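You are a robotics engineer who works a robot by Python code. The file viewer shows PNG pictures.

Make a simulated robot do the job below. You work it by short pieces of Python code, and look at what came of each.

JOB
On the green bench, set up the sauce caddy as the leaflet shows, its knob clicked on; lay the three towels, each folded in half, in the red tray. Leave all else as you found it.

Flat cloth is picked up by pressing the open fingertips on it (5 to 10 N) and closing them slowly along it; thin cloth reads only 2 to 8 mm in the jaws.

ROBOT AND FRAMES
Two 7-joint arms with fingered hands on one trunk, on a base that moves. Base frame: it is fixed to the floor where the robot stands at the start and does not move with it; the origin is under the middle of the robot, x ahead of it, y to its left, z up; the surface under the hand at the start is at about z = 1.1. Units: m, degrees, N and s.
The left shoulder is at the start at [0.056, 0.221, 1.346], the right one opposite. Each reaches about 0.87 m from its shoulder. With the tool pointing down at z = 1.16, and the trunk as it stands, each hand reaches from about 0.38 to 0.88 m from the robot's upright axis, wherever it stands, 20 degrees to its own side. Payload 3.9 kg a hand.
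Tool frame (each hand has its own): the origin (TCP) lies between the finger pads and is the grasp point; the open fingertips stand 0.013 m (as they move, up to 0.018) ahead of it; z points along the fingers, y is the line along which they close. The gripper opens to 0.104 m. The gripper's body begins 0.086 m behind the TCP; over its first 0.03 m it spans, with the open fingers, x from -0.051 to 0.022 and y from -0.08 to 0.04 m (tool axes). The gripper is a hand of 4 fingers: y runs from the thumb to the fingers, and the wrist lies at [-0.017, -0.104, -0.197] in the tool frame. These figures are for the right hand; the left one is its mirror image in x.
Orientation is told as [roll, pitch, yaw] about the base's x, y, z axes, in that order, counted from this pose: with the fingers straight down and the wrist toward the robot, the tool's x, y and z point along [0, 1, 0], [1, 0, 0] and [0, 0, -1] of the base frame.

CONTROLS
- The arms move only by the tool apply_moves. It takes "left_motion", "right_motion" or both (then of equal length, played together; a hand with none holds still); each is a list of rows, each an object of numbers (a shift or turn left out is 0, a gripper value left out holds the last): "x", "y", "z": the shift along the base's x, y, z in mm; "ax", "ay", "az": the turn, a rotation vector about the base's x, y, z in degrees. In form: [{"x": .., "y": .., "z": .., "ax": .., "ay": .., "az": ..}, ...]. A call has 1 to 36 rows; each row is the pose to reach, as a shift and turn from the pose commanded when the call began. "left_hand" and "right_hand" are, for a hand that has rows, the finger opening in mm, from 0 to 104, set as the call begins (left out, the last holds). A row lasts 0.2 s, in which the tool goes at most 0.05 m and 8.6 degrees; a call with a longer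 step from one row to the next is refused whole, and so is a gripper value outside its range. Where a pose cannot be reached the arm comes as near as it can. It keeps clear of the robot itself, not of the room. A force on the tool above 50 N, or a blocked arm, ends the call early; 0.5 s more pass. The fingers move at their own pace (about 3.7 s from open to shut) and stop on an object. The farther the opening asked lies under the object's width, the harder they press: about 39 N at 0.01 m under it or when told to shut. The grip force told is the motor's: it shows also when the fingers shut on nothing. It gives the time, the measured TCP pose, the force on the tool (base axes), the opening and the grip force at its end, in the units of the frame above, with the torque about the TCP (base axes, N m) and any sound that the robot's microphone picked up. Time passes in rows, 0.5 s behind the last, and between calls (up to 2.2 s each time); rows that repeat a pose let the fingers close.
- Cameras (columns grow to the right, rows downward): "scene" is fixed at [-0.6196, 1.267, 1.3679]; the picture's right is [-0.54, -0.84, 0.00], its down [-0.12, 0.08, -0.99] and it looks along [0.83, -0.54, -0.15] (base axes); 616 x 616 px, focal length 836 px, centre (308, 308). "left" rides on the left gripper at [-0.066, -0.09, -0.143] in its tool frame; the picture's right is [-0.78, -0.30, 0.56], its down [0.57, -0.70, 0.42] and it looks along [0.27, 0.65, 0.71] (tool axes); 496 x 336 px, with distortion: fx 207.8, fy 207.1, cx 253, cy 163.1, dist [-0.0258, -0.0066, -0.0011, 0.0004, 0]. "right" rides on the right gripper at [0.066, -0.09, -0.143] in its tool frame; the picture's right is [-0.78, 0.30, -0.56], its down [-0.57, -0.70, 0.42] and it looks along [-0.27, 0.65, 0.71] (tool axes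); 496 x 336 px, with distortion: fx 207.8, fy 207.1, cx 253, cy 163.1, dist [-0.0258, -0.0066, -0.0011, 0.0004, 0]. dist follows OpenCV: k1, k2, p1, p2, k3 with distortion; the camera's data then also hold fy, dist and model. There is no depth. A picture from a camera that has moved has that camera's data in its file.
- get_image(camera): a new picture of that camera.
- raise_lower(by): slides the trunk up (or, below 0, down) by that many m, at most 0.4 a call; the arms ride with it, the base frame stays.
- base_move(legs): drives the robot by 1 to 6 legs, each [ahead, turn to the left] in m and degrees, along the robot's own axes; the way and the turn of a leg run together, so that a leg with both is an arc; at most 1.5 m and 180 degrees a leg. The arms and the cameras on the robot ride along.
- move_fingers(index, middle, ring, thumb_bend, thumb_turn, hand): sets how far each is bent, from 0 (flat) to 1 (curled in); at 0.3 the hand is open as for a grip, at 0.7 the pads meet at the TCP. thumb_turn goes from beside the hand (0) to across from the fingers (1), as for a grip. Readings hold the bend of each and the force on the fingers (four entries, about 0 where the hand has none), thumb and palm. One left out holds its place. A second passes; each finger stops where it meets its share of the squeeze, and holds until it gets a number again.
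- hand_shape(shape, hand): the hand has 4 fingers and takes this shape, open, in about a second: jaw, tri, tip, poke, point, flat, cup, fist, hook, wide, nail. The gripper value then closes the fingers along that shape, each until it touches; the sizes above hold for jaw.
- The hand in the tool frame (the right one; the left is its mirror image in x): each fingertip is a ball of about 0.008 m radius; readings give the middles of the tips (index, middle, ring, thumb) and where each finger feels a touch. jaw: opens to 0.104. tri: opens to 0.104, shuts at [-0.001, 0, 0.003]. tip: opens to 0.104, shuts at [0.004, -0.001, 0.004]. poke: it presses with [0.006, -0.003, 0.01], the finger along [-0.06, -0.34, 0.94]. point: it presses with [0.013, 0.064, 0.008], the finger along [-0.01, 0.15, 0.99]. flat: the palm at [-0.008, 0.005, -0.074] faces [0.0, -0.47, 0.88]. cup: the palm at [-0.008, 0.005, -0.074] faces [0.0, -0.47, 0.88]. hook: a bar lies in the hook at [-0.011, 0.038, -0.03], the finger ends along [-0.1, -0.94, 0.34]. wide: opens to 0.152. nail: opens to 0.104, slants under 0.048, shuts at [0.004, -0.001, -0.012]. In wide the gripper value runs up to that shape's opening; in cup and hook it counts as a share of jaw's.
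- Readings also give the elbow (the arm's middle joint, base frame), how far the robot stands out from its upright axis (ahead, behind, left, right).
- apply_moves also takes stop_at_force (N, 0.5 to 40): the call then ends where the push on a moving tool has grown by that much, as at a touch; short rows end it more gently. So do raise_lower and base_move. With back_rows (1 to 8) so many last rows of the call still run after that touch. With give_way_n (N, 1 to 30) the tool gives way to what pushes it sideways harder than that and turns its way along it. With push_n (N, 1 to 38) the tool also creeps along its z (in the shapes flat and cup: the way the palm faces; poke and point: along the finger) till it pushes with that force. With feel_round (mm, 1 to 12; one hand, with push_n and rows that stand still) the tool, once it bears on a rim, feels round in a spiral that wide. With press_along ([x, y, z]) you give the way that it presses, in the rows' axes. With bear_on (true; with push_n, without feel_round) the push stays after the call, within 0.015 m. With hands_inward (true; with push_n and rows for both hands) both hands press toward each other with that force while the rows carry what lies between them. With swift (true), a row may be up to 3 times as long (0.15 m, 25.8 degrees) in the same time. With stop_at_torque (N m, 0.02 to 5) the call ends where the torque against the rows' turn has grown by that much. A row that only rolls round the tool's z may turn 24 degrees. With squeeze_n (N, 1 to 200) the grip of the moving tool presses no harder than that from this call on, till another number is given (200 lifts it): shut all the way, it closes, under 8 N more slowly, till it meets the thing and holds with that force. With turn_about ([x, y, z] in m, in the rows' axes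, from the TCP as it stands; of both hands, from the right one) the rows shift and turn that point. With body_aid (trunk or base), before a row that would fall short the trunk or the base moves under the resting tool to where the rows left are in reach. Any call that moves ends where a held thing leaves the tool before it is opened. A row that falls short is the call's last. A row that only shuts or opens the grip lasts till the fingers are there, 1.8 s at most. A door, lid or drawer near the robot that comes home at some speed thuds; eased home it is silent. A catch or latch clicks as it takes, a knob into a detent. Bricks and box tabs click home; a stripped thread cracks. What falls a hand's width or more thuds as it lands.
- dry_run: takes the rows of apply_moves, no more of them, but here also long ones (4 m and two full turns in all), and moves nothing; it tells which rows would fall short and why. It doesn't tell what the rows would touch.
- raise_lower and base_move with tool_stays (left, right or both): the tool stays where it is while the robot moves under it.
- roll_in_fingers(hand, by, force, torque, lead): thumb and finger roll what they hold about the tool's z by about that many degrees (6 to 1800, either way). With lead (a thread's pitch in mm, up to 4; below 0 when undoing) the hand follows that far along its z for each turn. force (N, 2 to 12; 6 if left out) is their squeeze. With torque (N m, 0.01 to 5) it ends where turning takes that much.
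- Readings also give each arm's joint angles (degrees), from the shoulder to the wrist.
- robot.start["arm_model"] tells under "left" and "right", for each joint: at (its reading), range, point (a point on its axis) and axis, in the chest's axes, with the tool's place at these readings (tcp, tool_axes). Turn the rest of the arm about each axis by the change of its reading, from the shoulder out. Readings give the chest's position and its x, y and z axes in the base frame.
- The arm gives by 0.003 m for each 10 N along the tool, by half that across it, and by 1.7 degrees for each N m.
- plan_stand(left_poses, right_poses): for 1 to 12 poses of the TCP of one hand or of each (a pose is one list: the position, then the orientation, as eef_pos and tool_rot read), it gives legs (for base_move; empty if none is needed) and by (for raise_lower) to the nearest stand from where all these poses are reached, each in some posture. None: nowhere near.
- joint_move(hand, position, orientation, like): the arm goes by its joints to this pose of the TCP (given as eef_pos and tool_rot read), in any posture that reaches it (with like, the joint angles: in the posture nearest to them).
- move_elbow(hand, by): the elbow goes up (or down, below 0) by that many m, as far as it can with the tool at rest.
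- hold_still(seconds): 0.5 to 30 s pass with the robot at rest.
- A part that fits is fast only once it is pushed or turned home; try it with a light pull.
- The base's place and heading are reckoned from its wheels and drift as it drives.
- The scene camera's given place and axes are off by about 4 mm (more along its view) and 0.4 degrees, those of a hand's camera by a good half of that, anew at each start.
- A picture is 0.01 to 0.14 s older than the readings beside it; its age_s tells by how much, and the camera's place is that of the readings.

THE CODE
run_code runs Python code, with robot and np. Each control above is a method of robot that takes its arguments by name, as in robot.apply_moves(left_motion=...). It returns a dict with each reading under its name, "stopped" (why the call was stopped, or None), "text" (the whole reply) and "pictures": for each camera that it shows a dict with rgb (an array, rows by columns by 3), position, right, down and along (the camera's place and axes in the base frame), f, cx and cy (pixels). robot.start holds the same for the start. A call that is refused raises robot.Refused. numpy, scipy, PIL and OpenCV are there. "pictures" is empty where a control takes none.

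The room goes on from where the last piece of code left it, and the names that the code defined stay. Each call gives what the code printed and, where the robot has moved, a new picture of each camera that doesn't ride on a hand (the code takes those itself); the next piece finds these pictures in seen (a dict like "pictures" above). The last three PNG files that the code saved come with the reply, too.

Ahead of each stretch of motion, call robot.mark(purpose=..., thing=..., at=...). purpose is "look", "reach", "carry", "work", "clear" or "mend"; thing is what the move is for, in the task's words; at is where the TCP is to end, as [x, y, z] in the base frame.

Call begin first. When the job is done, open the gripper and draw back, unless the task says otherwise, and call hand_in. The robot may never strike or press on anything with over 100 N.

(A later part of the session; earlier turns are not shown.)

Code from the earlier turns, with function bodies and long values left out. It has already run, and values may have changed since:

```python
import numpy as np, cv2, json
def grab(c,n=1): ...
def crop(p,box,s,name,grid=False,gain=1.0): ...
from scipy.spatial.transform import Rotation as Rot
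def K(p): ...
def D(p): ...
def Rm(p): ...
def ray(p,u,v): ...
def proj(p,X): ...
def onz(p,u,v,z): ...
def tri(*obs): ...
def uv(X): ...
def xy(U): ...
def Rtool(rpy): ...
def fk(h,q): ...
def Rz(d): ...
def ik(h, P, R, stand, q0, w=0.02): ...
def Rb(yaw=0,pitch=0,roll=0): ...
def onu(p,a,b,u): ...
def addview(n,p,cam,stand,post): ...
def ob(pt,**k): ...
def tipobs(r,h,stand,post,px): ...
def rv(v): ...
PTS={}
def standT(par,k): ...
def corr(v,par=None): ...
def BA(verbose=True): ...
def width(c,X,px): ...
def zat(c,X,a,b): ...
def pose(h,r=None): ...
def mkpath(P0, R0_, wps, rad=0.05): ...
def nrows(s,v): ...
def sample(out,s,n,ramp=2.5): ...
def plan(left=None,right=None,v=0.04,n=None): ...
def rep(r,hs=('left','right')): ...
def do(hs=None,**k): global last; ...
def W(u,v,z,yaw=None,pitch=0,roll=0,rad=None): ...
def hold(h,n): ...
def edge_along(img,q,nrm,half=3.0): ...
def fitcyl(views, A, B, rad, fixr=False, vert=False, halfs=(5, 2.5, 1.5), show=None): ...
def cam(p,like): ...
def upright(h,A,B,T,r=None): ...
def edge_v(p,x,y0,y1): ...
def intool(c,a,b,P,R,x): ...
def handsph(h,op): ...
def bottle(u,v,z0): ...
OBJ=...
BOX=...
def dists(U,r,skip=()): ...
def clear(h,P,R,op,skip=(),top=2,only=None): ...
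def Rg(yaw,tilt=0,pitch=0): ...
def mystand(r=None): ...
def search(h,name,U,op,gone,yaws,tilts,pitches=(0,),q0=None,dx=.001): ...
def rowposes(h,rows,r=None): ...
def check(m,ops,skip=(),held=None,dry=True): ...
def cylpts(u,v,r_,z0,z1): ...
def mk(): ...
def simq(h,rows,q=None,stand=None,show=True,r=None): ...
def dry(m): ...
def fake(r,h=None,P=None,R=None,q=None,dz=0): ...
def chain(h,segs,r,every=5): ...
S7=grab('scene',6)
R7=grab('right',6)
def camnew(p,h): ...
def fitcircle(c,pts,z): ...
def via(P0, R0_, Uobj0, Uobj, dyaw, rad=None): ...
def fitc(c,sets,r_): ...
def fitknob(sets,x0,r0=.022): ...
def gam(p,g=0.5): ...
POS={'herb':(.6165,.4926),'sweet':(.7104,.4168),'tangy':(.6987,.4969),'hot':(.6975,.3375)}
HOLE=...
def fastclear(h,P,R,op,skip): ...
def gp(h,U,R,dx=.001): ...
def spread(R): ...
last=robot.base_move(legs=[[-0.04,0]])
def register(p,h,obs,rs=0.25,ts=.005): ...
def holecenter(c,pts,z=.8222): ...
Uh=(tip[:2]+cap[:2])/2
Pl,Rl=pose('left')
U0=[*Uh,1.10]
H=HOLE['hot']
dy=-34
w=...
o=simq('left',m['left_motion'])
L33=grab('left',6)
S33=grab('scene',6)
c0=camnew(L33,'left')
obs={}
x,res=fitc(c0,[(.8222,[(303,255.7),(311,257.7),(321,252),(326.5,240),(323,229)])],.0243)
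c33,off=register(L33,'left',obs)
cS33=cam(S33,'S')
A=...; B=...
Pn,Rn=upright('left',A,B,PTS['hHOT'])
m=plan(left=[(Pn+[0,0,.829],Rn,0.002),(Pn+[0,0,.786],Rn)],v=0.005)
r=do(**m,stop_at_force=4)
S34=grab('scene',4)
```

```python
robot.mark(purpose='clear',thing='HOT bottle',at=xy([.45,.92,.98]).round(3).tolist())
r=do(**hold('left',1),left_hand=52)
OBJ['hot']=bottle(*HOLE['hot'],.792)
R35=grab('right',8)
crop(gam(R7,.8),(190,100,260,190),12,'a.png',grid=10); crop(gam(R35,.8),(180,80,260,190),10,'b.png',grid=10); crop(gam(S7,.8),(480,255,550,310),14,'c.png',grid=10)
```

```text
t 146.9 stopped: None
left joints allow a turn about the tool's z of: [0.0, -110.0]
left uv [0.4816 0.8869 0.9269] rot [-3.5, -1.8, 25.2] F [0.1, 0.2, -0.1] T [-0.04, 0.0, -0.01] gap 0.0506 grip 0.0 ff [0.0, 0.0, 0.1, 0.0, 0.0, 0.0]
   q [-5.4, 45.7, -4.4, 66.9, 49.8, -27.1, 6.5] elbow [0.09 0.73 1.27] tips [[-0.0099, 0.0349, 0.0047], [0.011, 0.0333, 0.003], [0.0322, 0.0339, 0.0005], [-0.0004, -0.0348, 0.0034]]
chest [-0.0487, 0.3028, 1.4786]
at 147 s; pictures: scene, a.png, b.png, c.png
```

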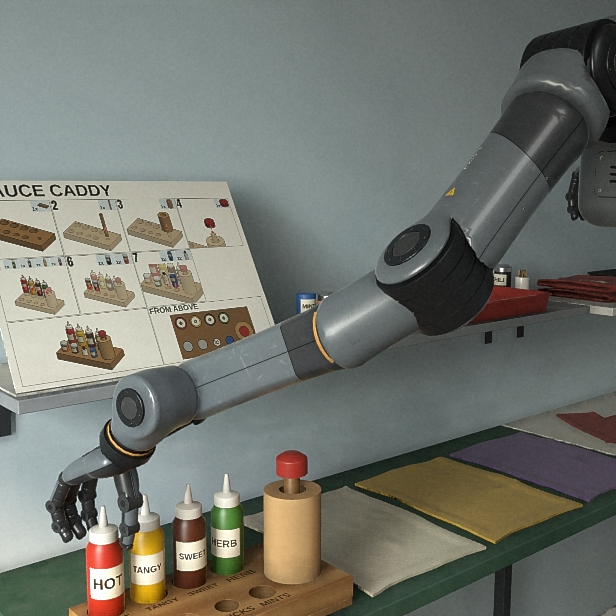

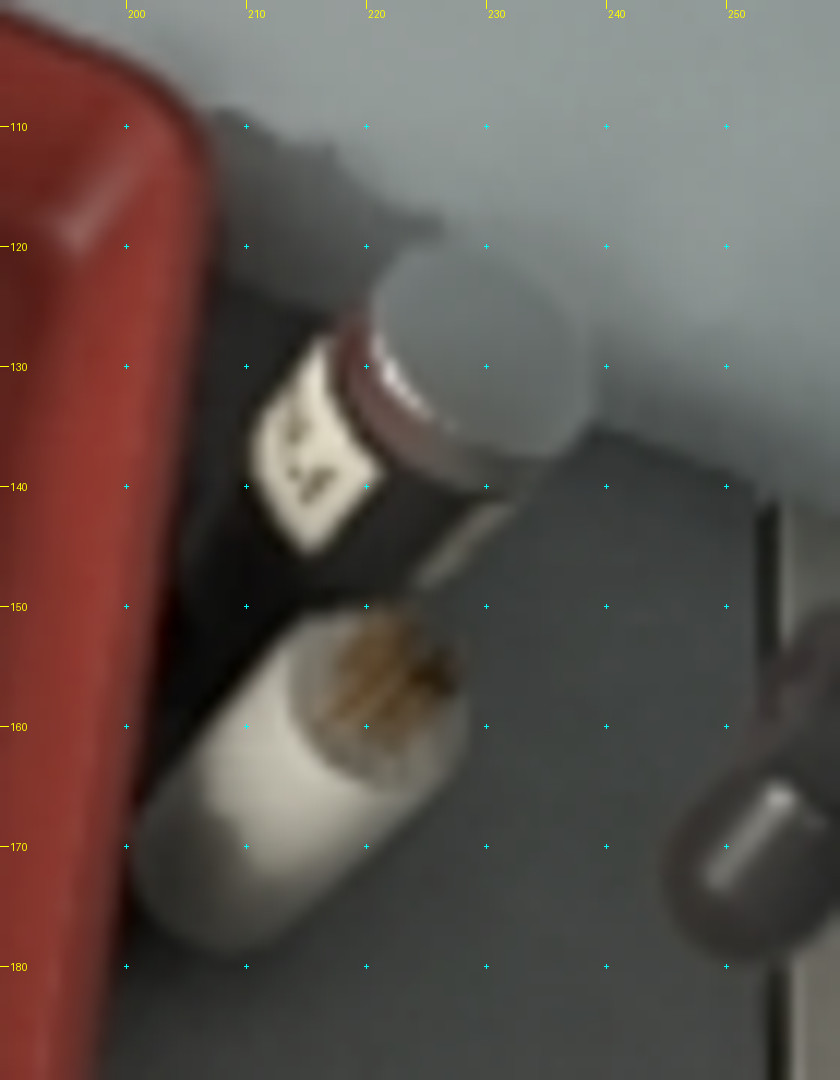

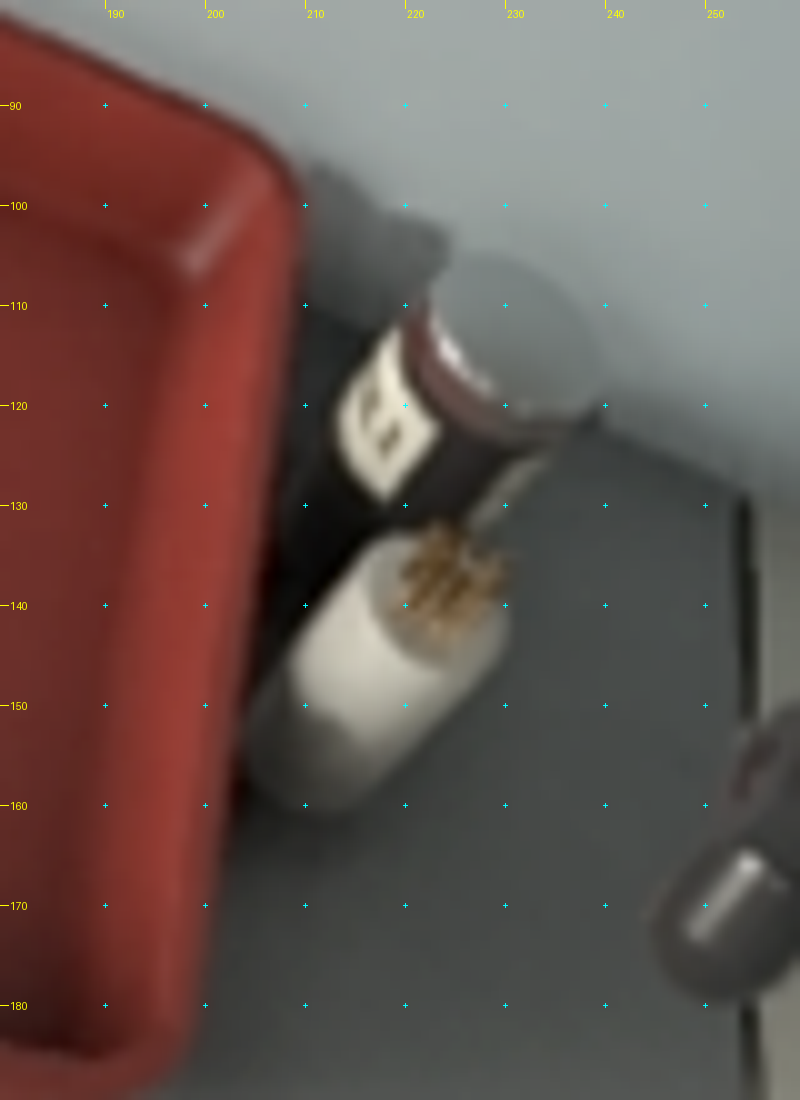

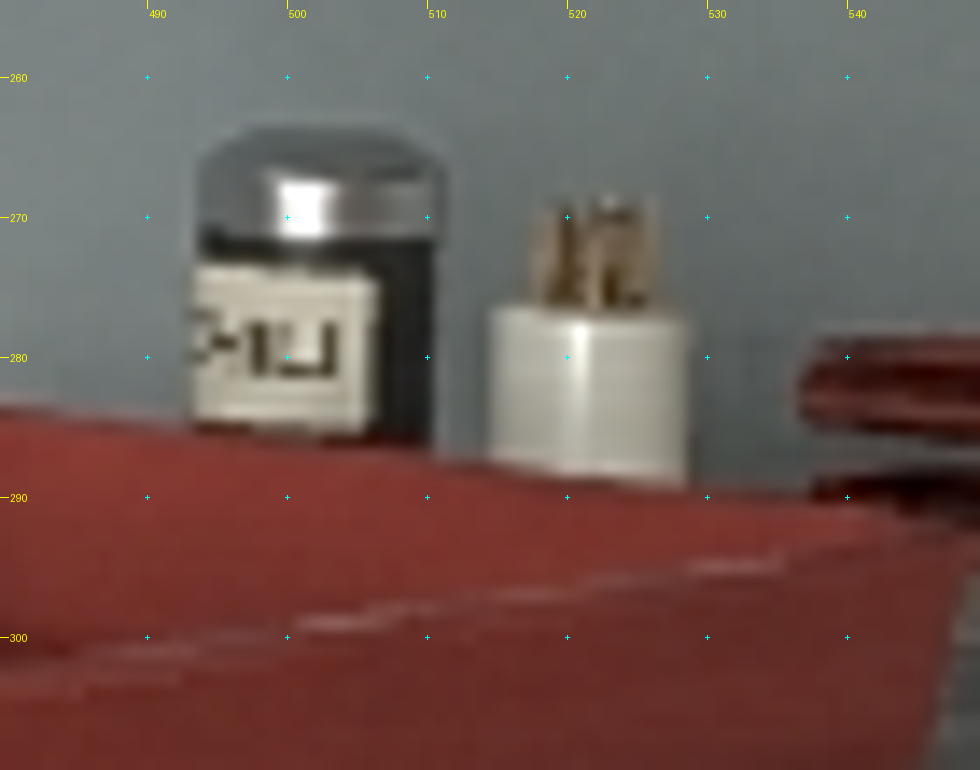

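```python
cS=corr('S'); cR7=camnew(R7,'right'); cR35=camnew(R35,'right')
X,e=tri((cS,502.3,266.3),(cR7,229.7,128.3),(cR35,231,113.3)); print('chili rim',uv(X),e,width(cS,X,17.5),zat(cS,X,502.3,263.5),zat(cS,X,502.3,271)); PTS['chilitop']=X
X,e=tri((cS,521.6,276.7),(cR7,221,158),(cR35,223.5,139.3)); print('picks rim',uv(X),e,width(cS,X,14.2),zat(cS,X,521.6,269),width(cS,X,9)); PTS['picksrim']=X
print('tray rim',[uv(onz(cR7,a,b,1.137)) for a,b in [(207,115),(197,180),(193,207),(184,215.5),(100,203),(0,184),(15,29),(100,63)]])
print('shelf end',[uv(onz(cR7,a,b,1.10)) for a,b in [(253,142),(254,200)]], 'next shelf corner',uv(tri((cR7,252,260),(corr('R0'),285,294.5))[0]))
POS['chili']=tuple(uv(PTS['chilitop'])[:2]); POS['picks']=tuple(uv(PTS['picksrim'])[:2]); POS['rub']=(.586,.4155); POS['mints']=(.6486,.411)
def can(k,p,z0):
    return {'chili':[(*p,.019,z0,z0+.083)],'rub':[(*p,.019,z0,z0+.083)],'mints':[(*p,.0165,z0,z0+.074)],'picks':[(*p,.0148,z0,z0+.059),(*p,.0095,z0,z0+.078)]}[k]
for k in ['chili','rub','mints','picks']: OBJ[k]=can(k,POS[k],1.1)
GZ={'chili':.068,'rub':.068,'mints':.062,'picks':.050}; GO={'chili':48,'rub':48,'mints':43,'picks':39}
def boardscan(h,k,present,yaws,tilts,pitches):
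    for j in ['chili','rub','mints','picks']: OBJ.pop('in'+j,None)
    for j in present: OBJ['in'+j]=can(j,HOLE[j],.792)
    o=[]
    for yaw in yaws:
        for tilt in tilts:
            for pitch in pitches:
                R=Rg(yaw,tilt,pitch); P=gp(h,[*HOLE[k],.792+GZ[k]],R)
                o.append((min(fastclear(h,P+[0,0,dz],R,op,(k,)) for dz,op in ((0,GO[k]),(0,GO[k]-22),(.04,GO[k]))),yaw,tilt,pitch))
    for j in present: OBJ.pop('in'+j)
    print(h,k,present)
    for yaw in yaws: print('   ',max(a for a in o if a[1]==yaw),'| flat',[a[0] for a in o if a[1:]==(yaw,0,0)])
boardscan('right','chili',[],(0,20,40,60,80),(-15,0,15),(0,-6))
boardscan('right','chili',['rub'],(0,20,40,60),(-15,0,15),(0,-6))
boardscan('left','rub',['chili'],(-20,0,20,40),(-15,0,15),(0,-6))
boardscan('right','picks',['chili','rub'],(0,10,20,30,40,60),(-15,0,15),(0,-6))
boardscan('right','picks',['chili','rub','mints'],(0,10,20,30,40),(-15,0,15),(0,-6))
boardscan('left','mints',['chili','rub','picks'],(-30,-15,0,15),(-15,0,15),(0,-6))
```

```text
chili rim [ 0.6852 -0.202   1.1767] [2.0, 0.7, 1.7] 0.039184069669257866 1.1839795624196492 1.1671304246331002
picks rim [ 0.6299 -0.1976  1.1588] [1.9, 1.4, 0.5] 0.031089747389970848 1.176314212370928 0.019704769472516735
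tray rim [array([ 0.7328, -0.1695,  1.137 ]), array([ 0.5865, -0.1675,  1.137 ]), array([ 0.5399, -0.1669,  1.137 ]), array([ 0.5247, -0.1551,  1.137 ]), array([ 0.5236, -0.0482,  1.137 ]), array([0.5249, 0.0488, 1.137 ]), array([0.7519, 0.1381, 1.137 ]), array([0.7524, 0.0233, 1.137 ])]
shelf end [array([ 0.7415, -0.3057,  1.1   ]), array([ 0.5899, -0.3061,  1.1   ])] next shelf corner [ 0.4766 -0.3126  1.0798]
right chili []
    ((14.1, 'tangy', 'middle'), 0, 15, -6) | flat [(6.2, 'tangy', 'middle')]
    ((9.6, 'tangy', 'ring'), 20, -15, -6) | flat [(4.7, 'tangy', 'ring')]
    ((9.9, 'tangy', 'ring'), 40, -15, -6) | flat [(-2.6, 'tangy', 'ring')]
    ((18.5, 'tangy', 'ring'), 60, -15, -6) | flat [(7.8, 'tangy', 'ring')]
    ((27.5, 'board', 'thumb'), 80, -15, -6) | flat [(17.5, 'hot', 'ring')]
right chili ['rub']
    ((14.1, 'tangy', 'middle'), 0, 15, -6) | flat [(6.2, 'tangy', 'middle')]
    ((9.6, 'tangy', 'ring'), 20, -15, -6) | flat [(4.7, 'tangy', 'ring')]
    ((3.3, 'inrub', 'index'), 40, -15, -6) | flat [(-2.6, 'tangy', 'ring')]
    ((-1.8, 'inrub', 'index'), 60, 0, -6) | flat [(-3.5, 'inrub', 'index')]
left rub ['chili']
    ((10.4, 'hot', 'ring'), -20, 15, -6) | flat [(5.9, 'hot', 'middle')]
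    ((15.6, 'hot', 'middle'), 0, -15, -6) | flat [(7.2, 'hot', 'middle')]
    ((21.9, 'hot', 'index'), 20, -15, -6) | flat [(13.3, 'hot', 'index')]
    ((19.6, 'inchili', 'thumb'), 40, -15, 0) | flat [(16.5, 'inchili', 'thumb')]
right picks ['chili', 'rub']
    ((10.1, 'board', 'thumb'), 0, 0, -6) | flat [(8.4, 'sweet', 'middle')]
    ((10.1, 'board', 'thumb'), 10, 0, -6) | flat [(6.5, 'sweet', 'middle')]
    ((10.1, 'board', 'thumb'), 20, 0, -6) | flat [(7.0, 'sweet', 'ring')]
    ((5.3, 'sweet', 'ring'), 30, 0, -6) | flat [(1.0, 'sweet', 'ring')]
    ((2.2, 'sweet', 'ring'), 40, 0, -6) | flat [(-1.2, 'sweet', 'ring')]
    ((-1.6, 'inchili', 'index'), 60, 0, -6) | flat [(-4.2, 'inchili', 'index')]
right picks ['chili', 'rub', 'mints']
    ((9.2, 'inmints', 'ring'), 0, -15, -6) | flat [(8.0, 'inmints', 'ring')]
    ((10.1, 'board', 'thumb'), 10, 0, -6) | flat [(6.5, 'sweet', 'middle')]
    ((10.1, 'board', 'thumb'), 20, 0, -6) | flat [(7.0, 'sweet', 'ring')]
    ((5.3, 'sweet', 'ring'), 30, 0, -6) | flat [(1.0, 'sweet', 'ring')]
    ((2.2, 'sweet', 'ring'), 40, 0, -6) | flat [(-1.2, 'sweet', 'ring')]
left mints ['chili', 'rub', 'picks']
    ((-3.1, 'roll', 'index'), -30, -15, -6) | flat [(-11.0, 'roll', 'index')]
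    ((4.1, 'roll', 'index'), -15, -15, -6) | flat [(-2.4, 'roll', 'index')]
    ((9.8, 'inpicks', 'ring'), 0, -15, 0) | flat [(6.1, 'roll', 'index')]
    ((3.4, 'inpicks', 'ring'), 15, 0, -6) | flat [(2.7, 'inpicks', 'ring')]
at 147 s; pictures: none, as the robot has not moved
```

```python
BOX['trayR']=([.525,-.170,1.1],[.755,-.157,1.137]); BOX['trayF']=([.523,-.17,1.1],[.537,.145,1.137]); BOX['shelf']=([.533,-.306,1.075],[.8,.96,1.10]); BOX['shelf2']=([.475,-1.2,1.075],[.8,-.31,1.105]); BOX['aprons']=([.48,-.6,1.1],[.75,-.35,1.15])
def shelfscan(h,k,gone,yaws,tilts,pitches):
    print(h,k)
    for tilt in tilts:
        for pitch in pitches:
            o=[]
            for yaw in yaws:
                R=Rg(yaw,tilt,pitch); o.append((yaw,int(fastclear(h,gp(h,[*POS[k],1.1+GZ[k]],R),R,GO[k]+2,gone+(k,))[0])))
            print('  ',tilt,pitch,o)
shelfscan('left','rub',(),range(-80,101,20),(-12,0),(0,))
shelfscan('right','chili',(),range(-100,61,20),(-12,0,12),(0,))
shelfscan('left','mints',('rub',),range(-60,61,20),(-8,0),(0,))
shelfscan('right','picks',('chili',),range(-60,41,20),(0,),(0,-6))
def standat(head,z): s=mystand(); c=last['robot x, y, heading']; return (c[0],c[1],head+7.4,z)
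qRn=[90,40,-65,90,-110,70,-130]; qLn=[10,30,0,80,30,-60,0]
for head,z in [(50,1.30),(58,1.30),(58,1.24)]:
    print(head,z)
    for h,k,g in [('right','chili',(70,0,0)),('right','picks',(18,0,-6)),('left','rub',(35,-10,0)),('left','mints',(22,-5,0))]:
        R=Rg(*g); q,e,pts=ik(h,gp(h,[*HOLE[k],.792+GZ[k]],R),R,standat(head,z),qRn if h=='right' else qLn); print('  ',k,np.round(q),round(e,1),uv(pts[3]).round(2))
```

```text
left rub
   -12 0 [(-80, -7), (-60, -8), (-40, -9), (-20, -4), (0, 1), (20, 1), (40, 10), (60, 21), (80, 28), (100, 27)]
   0 0 [(-80, 9), (-60, -5), (-40, -8), (-20, -3), (0, 1), (20, 0), (40, 8), (60, 20), (80, 28), (100, 27)]
right chili
   -12 0 [(-100, -34), (-80, -23), (-60, 12), (-40, 13), (-20, 3), (0, -3), (20, 1), (40, 10), (60, 16)]
   0 0 [(-100, -23), (-80, 0), (-60, 23), (-40, 13), (-20, 1), (0, -3), (20, 4), (40, 4), (60, 8)]
   12 0 [(-100, 0), (-80, 23), (-60, 23), (-40, 10), (-20, 0), (0, -2), (20, 4), (40, 0), (60, 1)]
left mints
   -8 0 [(-60, -15), (-40, 19), (-20, 43), (0, 41), (20, 33), (40, 29), (60, 28)]
   0 0 [(-60, 10), (-40, 42), (-20, 45), (0, 40), (20, 33), (40, 28), (60, 27)]
right picks
   0 0 [(-60, 5), (-40, 7), (-20, 12), (0, 13), (20, 6), (40, 4)]
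   0 -6 [(-60, 2), (-40, 4), (-20, 11), (0, 15), (20, 9), (40, 7)]
50 1.3
   chili [  66.   24.  -79.   53. -124.   37. -144.] 0.0 [0.41 0.41 1.2 ]
   picks [  67.   18.  -84.   62. -149.   76.  -74.] 0.0 [0.39 0.43 1.2 ]
   rub [ 39.   3. -17.  55.  20. -51.  10.] 0.0 [0.01 0.65 1.09]
   mints [ 18.  -2. -33.  82.   5. -60.  13.] 0.0 [-0.04  0.57  1.03]
58 1.3
   chili [  63.   37.  -79.   65. -128.   39. -134.] 0.0 [0.44 0.43 1.21]
   picks [  64.   30.  -83.   72. -149.   79.  -70.] 0.0 [0.42 0.45 1.2 ]
   rub [ 50.  -5. -21.  38.  24. -45.   7.] 0.0 [0.02 0.65 1.13]
   mints [ 24.  -9. -37.  73.   6. -58.  11.] 0.0 [-0.03  0.56  1.05]
58 1.24
   chili [  67.   43.  -77.   73. -125.   44. -134.] 0.0 [0.46 0.42 1.18]
   picks [  68.   36.  -82.   81. -144.   84.  -71.] 0.0 [0.44 0.44 1.18]
   rub [ 48.  -1. -24.  53.  24. -56.  12.] 0.0 [0.   0.66 1.06]
   mints [ 26.  -7. -38.  82.   8. -67.  13.] 0.0 [-0.03  0.57  0.99]
at 147 s; pictures: none, as the robot has not moved
```

```python
qR=np.array(last['right_joint angles']); s0=mystand(); C=Rz(s0[2]); o0=np.array([s0[0],s0[1],s0[3]])
for tgt,yaw in [([.52,-.19,1.30],-45),([.56,-.19,1.29],-50)]:
    R=Rg(yaw); q1,e,pts=ik('right',xy(tgt),R,s0,[25,30,10,100,10,-90,10]); print(np.round(q1),e,uv(pts[3]).round(2))
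    for t in np.linspace(0,1,9):
        p,Rr,pts=fk('right',qR+(q1-qR)*t); P=C@p+o0; print('   ',round(t,2),uv(P).round(3),'z axis',uv(C@Rr[:,2]).round(2),'elbow',uv(C@pts[3]+o0).round(2),fastclear('right',P,C@Rr,44,()))
for head,z in [(50,1.30),(50,1.25)]:
    print(head,z)
    for h,k,g in [('right','chili',(70,0,0)),('right','picks',(18,0,-6))]:
        R=Rg(*g); q,e,pts=ik(h,gp(h,[*HOLE[k],.792+GZ[k]],R),R,standat(head,z),[30,20,-20,80,0,-60,0]); print('  ',k,np.round(q),round(e,1),uv(pts[3]).round(2))
for head,z in [(-3.3,1.48),(-3.3,1.30),(8,1.30)]:
    print(head,z)
    for h,k,g in [('right','chili',(-52,0,0)),('right','picks',(-10,0,-6)),('left','mints',(0,0,0))]:
        R=Rg(*g); q,e,pts=ik(h,gp(h,[*POS[k],1.1+GZ[k]],R),R,standat(head,z),[40,20,0,70,0,-80,0]); print('  ',k,np.round(q),round(e,1),uv(pts[3]).round(2))
```

```text
[  25.   25.   15.  106.   -0. -104.   29.] 0.003724792495036348 [ 0.2  -0.04  1.26]
    0.0 [ 0.459 -0.168  1.302] z axis [ 0.  0. -1.] elbow [ 0.03 -0.19  1.59] (156.3, 'trayF', 'index')
    0.12 [ 0.562 -0.006  1.379] z axis [ 0.33  0.54 -0.78] elbow [ 0.08 -0.2   1.57] (156.2, 'wall', 'index')
    0.25 [0.602 0.11  1.507] z axis [ 0.42  0.89 -0.15] elbow [ 0.13 -0.2   1.54] (118.3, 'wall', 'middle')
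    0.38 [0.606 0.129 1.642] z axis [0.38 0.72 0.58] elbow [ 0.17 -0.19  1.5 ] (112.4, 'wall', 'middle')
    0.5 [0.604 0.05  1.724] z axis [0.34 0.06 0.94] elbow [ 0.2  -0.17  1.45] (114.2, 'wall', 'middle')
    0.62 [ 0.606 -0.074  1.708] z axis [ 0.34 -0.66  0.67] elbow [ 0.21 -0.15  1.4 ] (112.7, 'wall', 'index')
    0.75 [ 0.601 -0.177  1.601] z axis [ 0.3  -0.95 -0.05] elbow [ 0.22 -0.12  1.35] (117.0, 'wall', 'index')
    0.88 [ 0.574 -0.216  1.446] z axis [ 0.17 -0.65 -0.74] elbow [ 0.21 -0.09  1.3 ] (140.9, 'wall', 'index')
    1.0 [ 0.52 -0.19  1.3 ] z axis [-0.  0. -1.] elbow [ 0.2  -0.04  1.26] (131.0, 'picks', 'index')
[  30.   25.   11.   96.   -4. -101.   35.] 0.004962220758903213 [ 0.22 -0.04  1.27]
    0.0 [ 0.459 -0.168  1.302] z axis [ 0.  0. -1.] elbow [ 0.03 -0.19  1.59] (156.3, 'trayF', 'index')
    0.12 [ 0.567 -0.017  1.381] z axis [ 0.35  0.53 -0.78] elbow [ 0.08 -0.2   1.57] (151.6, 'wall', 'index')
    0.25 [0.615 0.092 1.51 ] z axis [ 0.46  0.88 -0.15] elbow [ 0.13 -0.2   1.54] (106.8, 'wall', 'index')
    0.38 [0.625 0.108 1.645] z axis [0.41 0.71 0.57] elbow [ 0.17 -0.19  1.5 ] (94.7, 'wall', 'middle')
    0.5 [0.625 0.032 1.726] z axis [0.35 0.05 0.94] elbow [ 0.2  -0.17  1.45] (93.6, 'wall', 'middle')
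    0.62 [ 0.628 -0.088  1.71 ] z axis [ 0.32 -0.67  0.67] elbow [ 0.22 -0.15  1.41] (90.4, 'wall', 'index')
    0.75 [ 0.626 -0.188  1.602] z axis [ 0.27 -0.96 -0.05] elbow [ 0.23 -0.12  1.36] (91.2, 'wall', 'index')
    0.88 [ 0.606 -0.223  1.444] z axis [ 0.15 -0.65 -0.74] elbow [ 0.23 -0.08  1.31] (109.0, 'wall', 'index')
    1.0 [ 0.56 -0.19  1.29] z axis [ 0.  0. -1.] elbow [ 0.22 -0.04  1.27] (106.0, 'picks', 'index')
50 1.3
   chili [ 33.  -5. -26.  61.   1. -55.  18.] 0.0 [0.28 0.39 1.07]
   picks [ 25.  -9. -35.  60. -34. -74.  82.] 0.0 [0.24 0.37 1.05]
50 1.25
   chili [ 34.  -4. -26.  69.   2. -64.  17.] 0.0 [0.28 0.39 1.02]
   picks [ 25.  -9. -33.  69. -35. -81.  76.] 0.0 [0.24 0.37 1.  ]
-3.3 1.48
   chili [ 47.  22.   6.  48.  -9. -70.  46.] 0.0 [ 0.29 -0.01  1.33]
   picks [ 27.  21.  18.  77.  18. -66.  -8.] 0.0 [ 0.21 -0.03  1.26]
   mints [ 27.  -2. -10.  89.  -9. -80.  21.] 0.0 [0.23 0.49 1.23]
-3.3 1.3
   chili [ 60.  27.   8.  54.  -8. -89.  38.] 0.0 [ 0.32 -0.02  1.21]
   picks [ 41.  27.  21.  84.  17. -89.  -6.] 0.0 [ 0.26 -0.04  1.14]
   mints [  46.   -0.   -4.   95.   -5. -103.   18.] 0.0 [0.3  0.48 1.12]
8 1.3
   chili [ 48.  35.  21.  67.  -9. -94.  33.] 0.0 [ 0.34 -0.01  1.18]
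   picks [ 32.  32.  36.  92.  17. -94.  -9.] 0.0 [ 0.29 -0.03  1.12]
   mints [ 54.  -7. -11.  83.  -3. -97.  20.] 0.0 [0.28 0.49 1.15]
at 147 s; pictures: none, as the robot has not moved
```

```python
def rpy(R): return Rot.from_matrix(R@np.array([[0,1,0],[1,0,0],[0,0,-1.]]).T).as_euler('xyz',degrees=True).round(2).tolist()
R=Rg(-45); tgt=xy([.47,-.19,1.30]); q1,e,pts=ik('right',tgt,R,s0,[20,45,0,110,30,-85,10]); print(np.round(q1),e,uv(pts[3]).round(2))
robot.mark(purpose='reach',thing='CHILI shaker',at=xy([*POS['chili'],1.171]).round(3).tolist())
try:
    last=robot.joint_move(hand='right',position=tgt.round(4).tolist(),orientation=rpy(R),like=q1.round(1).tolist()); rep(last)
except robot.Refused as ex: print('refused',ex)
```

```text
[  12.   37.   13.  119.   14. -106.   40.] 0.005778859555478205 [ 0.13 -0.1   1.26]
t 151.6 stopped: None

left uv [0.482  0.8873 0.9272] rot [-3.5, -1.9, 25.2] F [-0.4, 0.1, -0.4] T [-0.02, -0.09, -0.01] gap 0.0506 grip 0.1 ff [0.1, 0.0, 0.1, 0.0, 0.0, 0.1]
   q [-5.2, 45.6, -4.4, 66.5, 50.0, -27.0, 6.2] elbow [0.09 0.73 1.27] tips [[-0.0099, 0.0349, 0.0047], [0.011, 0.0333, 0.003], [0.0322, 0.0339, 0.0005], [-0.0004, -0.0348, 0.0034]]
right uv [ 0.4705 -0.19    1.2995] rot [0.1, 0.2, -37.6] F [0.3, 0.2, 0.4] T [-0.02, 0.07, -0.03] gap 0.0428 grip 0.0 ff [0.0, 0.0, 0.1, 0.0, 0.1, 0.0]
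   q [3.7, 58.8, 7.4, 120.9, 33.2, -96.9, 58.0] elbow [ 0.08 -0.17  1.34] tips [[0.0084, 0.0291, 0.0043], [-0.0111, 0.0305, 0.0046], [-0.0319, 0.0287, 0.0004], [0.0001, -0.0308, 0.0019]]
chest [-0.0487, 0.3029, 1.4794]
at 152 s; pictures: scene
```

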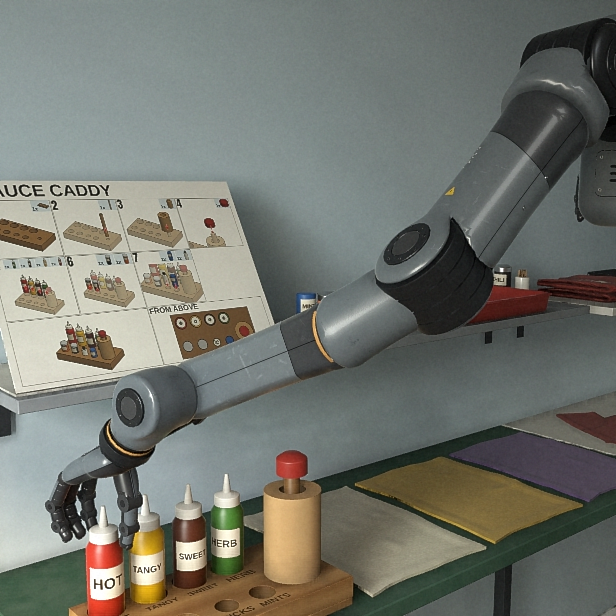

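```python
Pl,Rl=pose('left')
Rru=Rg(58,0,0); Pru=gp('left',[*POS['rub'],1.168],Rru); Rch=Rg(-54,0,0); Pch=gp('right',[*POS['chili'],1.168],Rch)
wl=[(Pl+xy([.001,.001,.035]),Rl,.02),(Pl+xy([-.012,.035,.045]),Rl,.02),(xy([.42,.87,1.04]),Rg(20,0),.05),(xy([.44,.64,1.14]),Rg(35,0),.08),(xy([.50,.45,1.23]),Rg(52,0),.06),(Pru+xy([-.005,0,.065]),Rru,.02),(Pru+[0,0,.04],Rru)]
wr=[(Pch+xy([-.015,0,.075]),Rch,.03),(Pch+[0,0,.04],Rch)]
m=plan(left=wl,right=wr); check(m,dict(left=52,right=52)); o=simq('left',m['left_motion']); print(max(a[0][3] for a in o),min(a[0][5] for a in o)); simq('right',m['right_motion']);
```

```text
left 21 rows; clearance [(0, 5.4, 'hot', 'index'), (1, 18.2, 'hot', 'index'), (2, 23.9, 'hot', 'index'), (20, 21.0, 'rub', 'thumb')]
right 21 rows; clearance [(19, 23.1, 'chili', 'index'), (20, 21.0, 'chili', 'thumb')]
hand-hand min 0.339
every row is in reach
   0 [ -6.  46.  -4.  68.  49. -28.   7.] 0.0 [0.09 0.73 1.28]
   4 [-25.  48.   9.  98.  37. -43.  23.] 0.0 [-0.    0.74  1.3 ]
   8 [-27.  43.   2. 124.  12. -66.  51.] 0.0 [-0.02  0.72  1.28]
   12 [ -7.  35. -18. 132.  -4. -98.  69.] 0.0 [0.07 0.69 1.24]
   16 [  15.   -7.  -20.  111.  -41. -113.   59.] 0.0 [0.17 0.47 1.21]
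   20 [  30.  -11.  -13.   87.  -41. -109.   71.] 0.0 [0.23 0.44 1.25]
131.91572365913376 -112.99999999999861
   0 [  4.  59.   7. 120.  33. -97.  58.] 0.0 [ 0.08 -0.17  1.34]
   4 [ 13.  59.  -2. 111.  31. -94.  61.] 0.0 [ 0.12 -0.17  1.34]
   8 [ 24.  57. -12.  99.  29. -91.  63.] 0.0 [ 0.16 -0.16  1.35]
   12 [ 35.  54. -21.  86.  28. -87.  64.] 0.0 [ 0.2  -0.14  1.36]
   16 [ 45.  50. -30.  69.  28. -81.  65.] 0.0 [ 0.25 -0.12  1.38]
   20 [ 49.  47. -35.  61.  28. -75.  67.] 0.0 [ 0.26 -0.1   1.38]
at 152 s; pictures: scene
```

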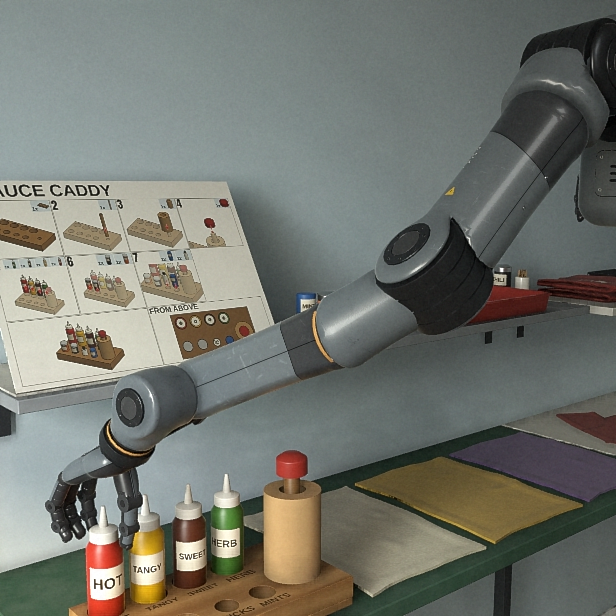

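```python
robot.mark(purpose='reach',thing='RUB and CHILI shakers',at=Pru.round(3).tolist())
r=do(**m,right_hand=53)
L36=grab('left',6); R36=grab('right',6); S36=grab('scene',4)
crop(gam(L36,.8),(220,150,380,290),6,'a.png',grid=10); crop(gam(R36,.8),(130,150,290,290),6,'b.png',grid=10); crop(gam(S36,.8),(280,210,560,350),5,'c.png',grid=10)
```

```text
t 156.4 stopped: None
left joints allow a turn about the tool's z of: [280.0, -10.0]
right joints allow a turn about the tool's z of: [30.0, -80.0]
left uv [0.5865 0.4145 1.2107] rot [0.0, 0.1, 65.4] F [-0.5, 0.1, 0.0] T [-0.02, -0.07, -0.03] gap 0.0506 grip 0.0 ff [0.0, 0.0, 0.1, 0.0, 0.0, 0.0]
   q [31.5, -3.1, -20.4, 88.6, -29.9, -113.8, 76.7] elbow [0.24 0.47 1.25] tips [[-0.0099, 0.0349, 0.0047], [0.011, 0.0333, 0.003], [0.0322, 0.0339, 0.0005], [-0.0004, -0.0348, 0.0034]]
right uv [ 0.6861 -0.2013  1.2114] rot [-0.1, -0.1, -46.5] F [0.1, 0.3, 0.0] T [-0.03, 0.01, -0.02] gap 0.0517 grip 0.0 ff [0.1, 0.0, 0.0, 0.0, 0.0, 0.1]
   q [47.2, 42.6, -27.1, 59.0, 21.4, -76.6, 62.4] elbow [ 0.27 -0.09  1.36] tips [[0.01, 0.0331, 0.0033], [-0.0109, 0.0338, 0.0046], [-0.0317, 0.0337, 0.0003], [0.0002, -0.0349, 0.0028]]
chest [-0.049, 0.303, 1.4782]
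at 156 s; pictures: scene, a.png, b.png, c.png
```

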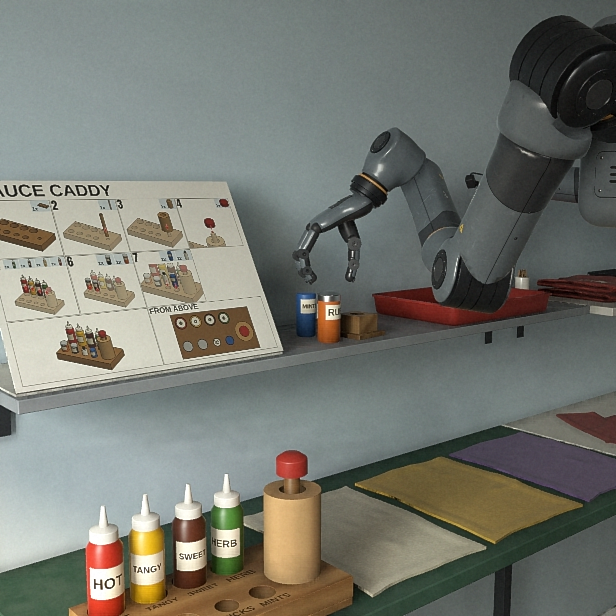

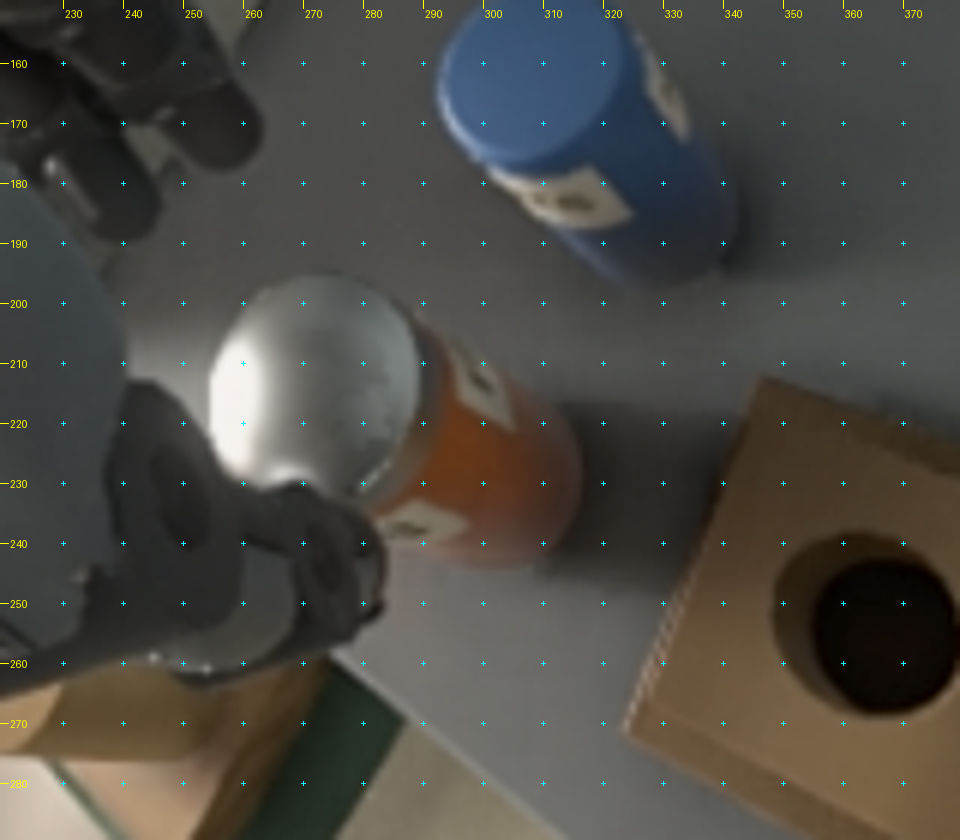

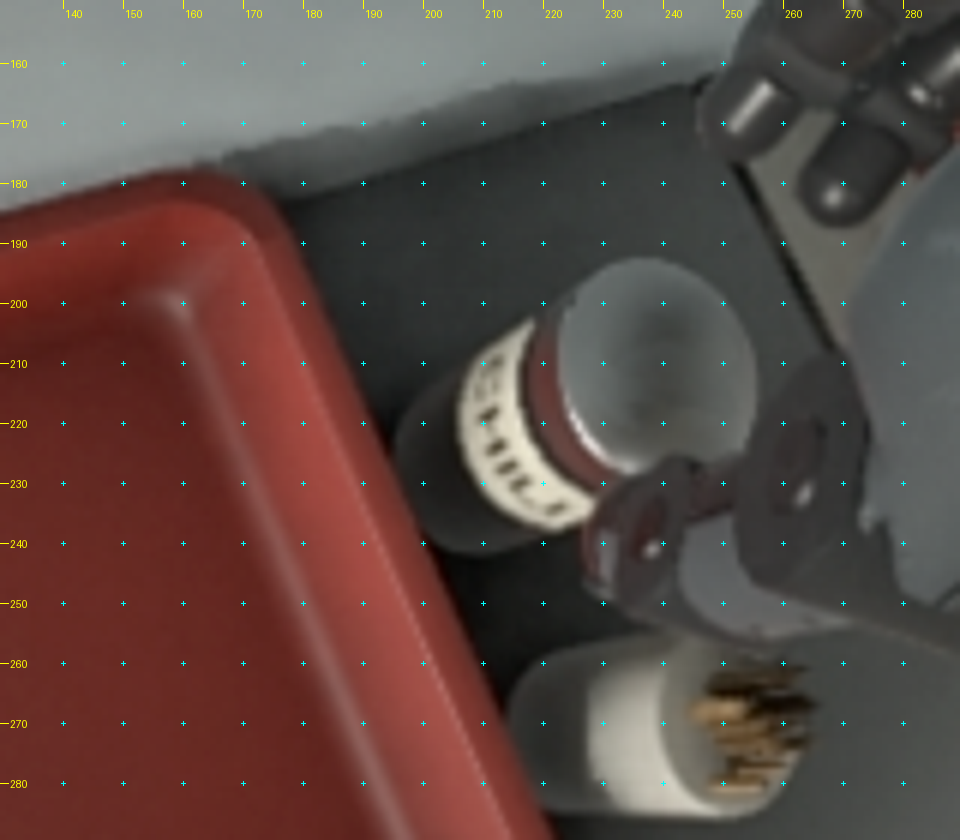

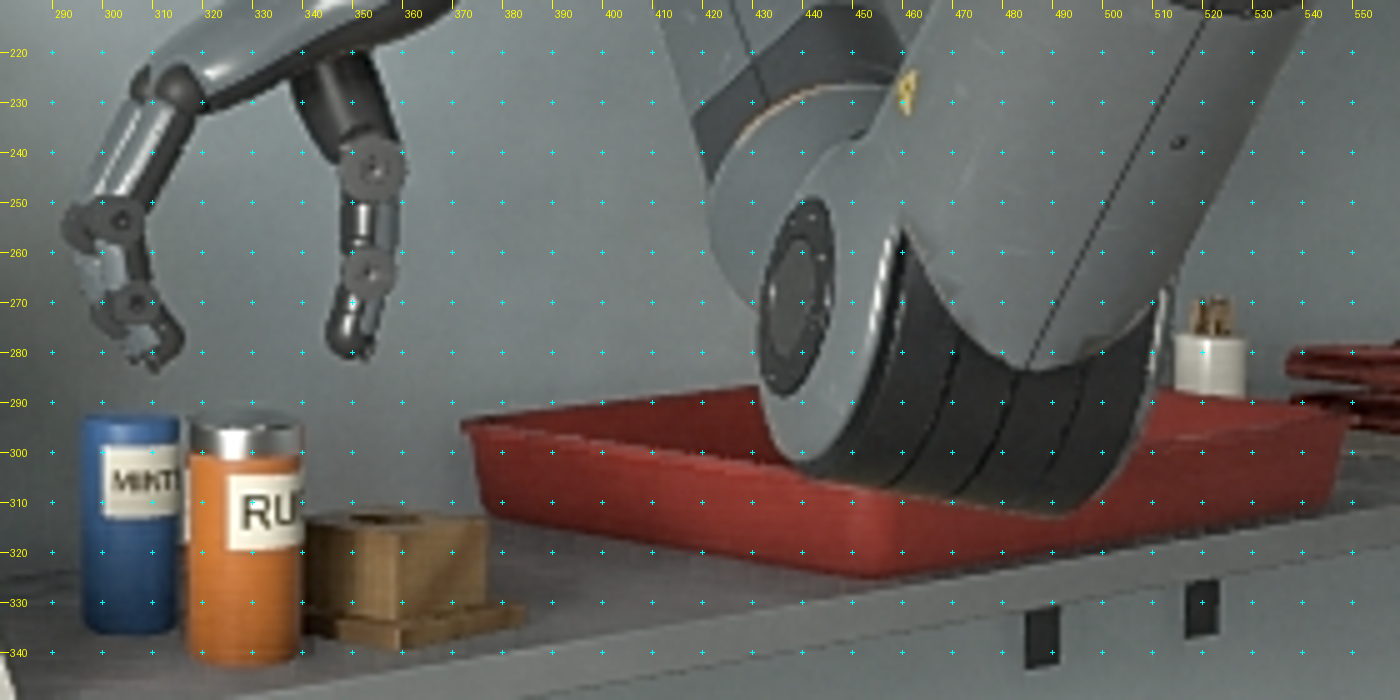

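```python
cL=camnew(L36,'left'); cR=camnew(R36,'right')
x,res=fitc(cL,[(1.177,[(289.5,212),(284,199.5),(273,195),(284,227)]),(1.178,[(254.3,216),(260,202)]),(1.101,[(316.5,228),(312,239.5),(302,244.3)])],.019); Ur=uv([*x,0])[:2]; print('rub',Ur,res)
x,res=fitc(cR,[(1.177,[(222.5,209),(227,197),(237,192.3),(228,223)]),(1.178,[(250,198),(255.6,212)]),(1.101,[(195,225),(208,241.7),(200,238)])],.019); Uc=uv([*x,0])[:2]; print('chili',Uc,res)
print('picks',uv(fitcircle(cR,[(239.3,268),(243,280),(252,285),(262,277),(242,259)],1.1588)[0]),'mints',uv(fitcircle(cL,[(292.3,163),(297,173.5),(306,176.5),(318,170),(323.3,158),(298,152)],1.1738)[0]))
assert np.linalg.norm(Ur-POS['rub'])<.007 and np.linalg.norm(Uc-POS['chili'])<.007
Pru=gp('left',[*Ur,1.163],Rru); Pch=gp('right',[*Uc,1.163],Rch)
r=do(**plan(left=[(Pru+[0,0,.03],Rru,.01),(Pru,Rru)],right=[(Pch+[0,0,.03],Rch,.01),(Pch,Rch)],v=0.018))
r=do(left_motion=[{'x':0}],right_motion=[{'x':0}],left_hand=22,right_hand=22,squeeze_n=13)
L37=grab('left',6); R37=grab('right',6); S37=grab('scene',4)
crop(gam(L37,.8),(220,150,380,290),4,'a.png',grid=10); crop(gam(R37,.8),(130,150,290,290),4,'b.png',grid=10)
```

```text
rub [0.5855 0.4194] [ 0.4 -0.3  0.1  0.4  0.5 -0.3  0.1 -0.4 -0.2]
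chili [ 0.6854 -0.2064] [ 0.2  0.   0.8 -0.   1.2  0.6  0.5  0.9  0.9]
picks [ 0.6267 -0.201   1.1588] mints [0.649  0.4142 1.1738]
t 157.9 stopped: None
left joints allow a turn about the tool's z of: [280.0, -20.0]
right joints allow a turn about the tool's z of: [30.0, -70.0]
left uv [0.5865 0.4193 1.1659] rot [0.0, 0.1, 65.4] F [-0.2, -0.1, 0.1] T [-0.01, -0.03, 0.0] gap 0.0506 grip 0.0 ff [0.0, 0.0, 0.0, 0.0, 0.1, 0.0]
   q [28.0, 0.1, -23.8, 87.0, -26.3, -109.5, 81.7] elbow [0.23 0.49 1.23] tips [[-0.0099, 0.0349, 0.0047], [0.011, 0.0333, 0.003], [0.0322, 0.0339, 0.0005], [-0.0004, -0.0348, 0.0034]]
right uv [ 0.6859 -0.2061  1.1658] rot [-0.1, -0.1, -46.5] F [0.3, 0.0, 0.4] T [0.01, 0.06, 0.0] gap 0.0517 grip 0.0 ff [0.0, 0.0, 0.0, 0.0, 0.0, 0.0]
   q [45.8, 40.4, -28.7, 53.9, 20.1, -70.6, 63.6] elbow [ 0.27 -0.08  1.35] tips [[0.01, 0.0331, 0.0033], [-0.0109, 0.0338, 0.0046], [-0.0317, 0.0337, 0.0003], [0.0002, -0.0349, 0.0028]]
chest [-0.049, 0.3028, 1.4785]
t 159.1 stopped: None
left joints allow a turn about the tool's z of: [280.0, -20.0]
right joints allow a turn about the tool's z of: [30.0, -70.0]
left uv [0.5867 0.419  1.1659] rot [0.0, 0.1, 65.4] F [-0.4, -0.1, 0.0] T [0.01, -0.06, -0.02] gap 0.0298 grip 9.2 ff [4.3, 4.0, 0.0, 0.0, 8.0, 0.0]
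   q [28.0, 0.1, -23.8, 87.0, -26.3, -109.5, 81.7] elbow [0.23 0.49 1.23] tips [[-0.0089, 0.0227, 0.004], [0.0111, 0.0236, 0.0043], [0.0307, 0.0174, 0.0002], [-0.0007, -0.0239, 0.0033]]
right uv [ 0.6859 -0.2061  1.1654] rot [-0.1, -0.1, -46.5] F [0.2, 0.0, 0.1] T [0.03, 0.05, 0.0] gap 0.0321 grip 9.3 ff [4.4, 2.7, 0.1, 0.0, 7.1, 0.0]
   q [45.8, 40.4, -28.7, 54.0, 20.1, -70.6, 63.6] elbow [ 0.27 -0.08  1.35] tips [[0.0086, 0.0236, 0.0041], [-0.0112, 0.0252, 0.0036], [-0.032, 0.0187, -0.0002], [-0.0001, -0.0241, 0.0025]]
chest [-0.0488, 0.3027, 1.4784]
at 159 s; pictures: scene, a.png, b.png
```

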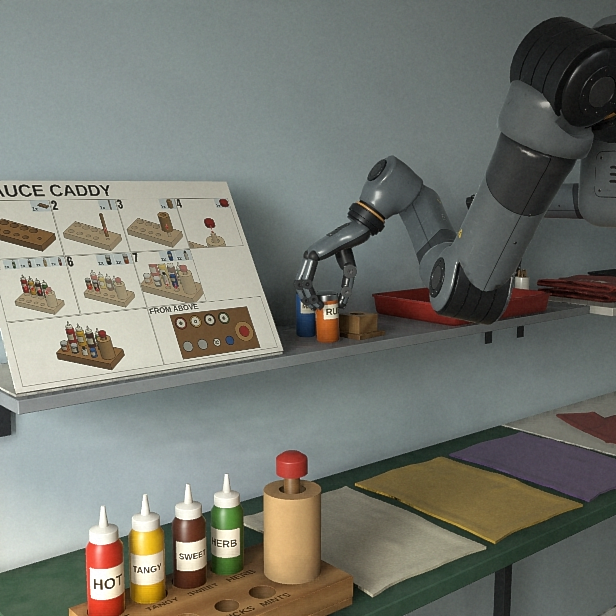

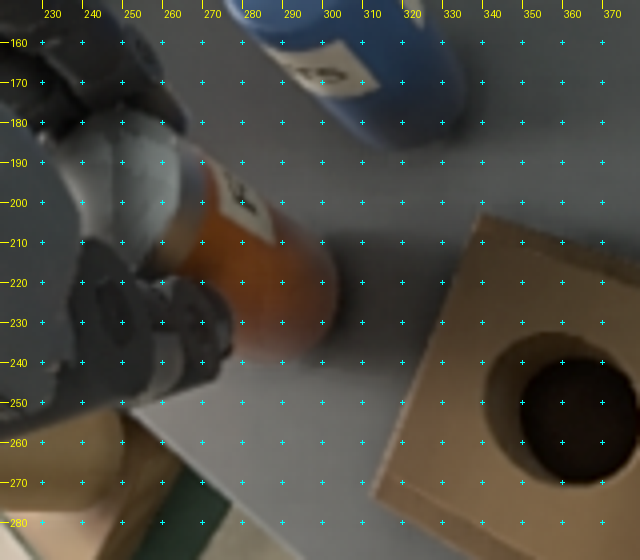

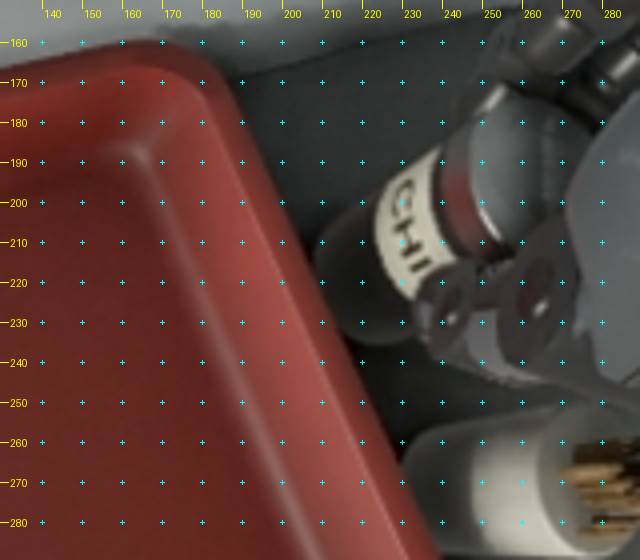

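```python
Pl,Rl=pose('left'); Pr,Rr=pose('right')
OFF={'left':Rl.T@(xy([*Ur,1.10])-Pl),'right':Rr.T@(xy([*Uc,1.10])-Pr)}
wl=[(Pl+[0,0,.035],Rl,.02),(xy([.49,.50,1.205]),Rg(30,0))]
wr=[(Pr+[0,0,.065],Rr,.02),(xy([.655,-.12,1.245]),Rg(-40),.04),(xy([.49,.14,1.23]),Rg(5))]
m=plan(left=wl,right=wr,v=.038); check(m,dict(left=30,right=30),skip=('rub','chili'),held=('right',cylpts(*Uc,.019,1.10,1.18)),dry=False); check(m,dict(left=30,right=30),skip=('rub','chili'),held=('left',cylpts(*Ur,.019,1.10,1.18)))
ol=simq('left',m['left_motion']); orr=simq('right',m['right_motion'])
# sweep of the turn
ctr=np.array([*last['robot x, y, heading'][:2],0])
for h in ('left','right'):
    P,R=rowposes(h,m[h+'_motion'])[-1]; cs=[]
    for a in range(0,60,6):
        P2=ctr+Rz(a)@(P-ctr); R2=Rz(a)@R; F=uv(P2+R2@OFF[h]); d=dists(np.array(cylpts(F[0],F[1],.019,F[2],F[2]+.08)),np.zeros(80),('rub','chili'))
        cs.append((a,fastclear(h,P2,R2,30,('rub','chili'))[:2],round(min(v.min() for v in d.values())*1000)))
    print(h,cs,uv(P2))
```

```text
left 15 rows; clearance [(0, 21.7, 'mints', 'index'), (1, 22.8, 'mints', 'index')]
right 15 rows; clearance [(0, 21.5, 'picks', 'thumb')]
  held [(0, np.float64(7.3), 'shelf'), (1, np.float64(17.4), 'trayR'), (2, np.float64(19.7), 'picks'), (3, np.float64(22.3), 'picks')]
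hand-hand min 0.157
left 15 rows; clearance [(0, 21.7, 'mints', 'index'), (1, 22.8, 'mints', 'index')]
  held [(0, np.float64(3.0), 'shelf'), (1, np.float64(11.9), 'shelf')]
right 15 rows; clearance [(0, 21.5, 'picks', 'thumb')]
hand-hand min 0.157
every row is in reach
   0 [  28.    0.  -24.   87.  -26. -110.   82.] 0.0 [0.23 0.49 1.24]
   4 [  26.    1.  -23.   97.  -27. -112.   73.] 0.0 [0.22 0.5  1.23]
   8 [  17.    9.  -25.  112.  -21. -111.   64.] 0.0 [0.19 0.55 1.21]
   12 [   9.   19.  -25.  125.  -12. -108.   59.] 0.0 [0.15 0.6  1.21]
   14 [   7.   21.  -24.  128.  -10. -107.   58.] 0.0 [0.14 0.61 1.21]
   0 [ 46.  41. -28.  55.  20. -72.  63.] 0.0 [ 0.27 -0.08  1.35]
   4 [ 38.  40. -17.  81.  18. -86.  54.] 0.0 [ 0.24 -0.09  1.33]
   8 [ 24.  35. -16. 110.  17. -92.  44.] 0.0 [ 0.18 -0.08  1.27]
   12 [ 15.  28. -23. 128.  15. -95.  35.] 0.0 [ 0.15 -0.05  1.23]
   14 [ 14.  26. -26. 130.  14. -95.  33.] 0.0 [ 0.14 -0.04  1.23]
left [(0, (75.5, 'leaflet7'), 46), (6, (89.4, 'leaflet6'), 62), (12, (114.8, 'leaflet3'), 85), (18, (138.1, 'shelf'), 116), (24, (168.1, 'shelf'), 149), (30, (205.0, 'shelf'), 171), (36, (247.5, 'shelf'), 207), (42, (289.6, 'post'), 249), (48, (329.8, 'post'), 296), (54, (372.6, 'post'), 344)] [0.1273 0.8263 1.205 ]
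right [(0, (81.8, 'trayF'), 31), (6, (84.3, 'trayF'), 42), (12, (103.5, 'holder'), 65), (18, (88.8, 'holder'), 46), (24, (84.8, 'holder'), 45), (30, (94.6, 'mints'), 65), (36, (94.4, 'leaflet11'), 68), (42, (84.0, 'leaflet9'), 76), (48, (103.4, 'leaflet8'), 92), (54, (130.2, 'leaflet6'), 115)] [0.4186 0.6147 1.23  ]
at 159 s; pictures: scene
```

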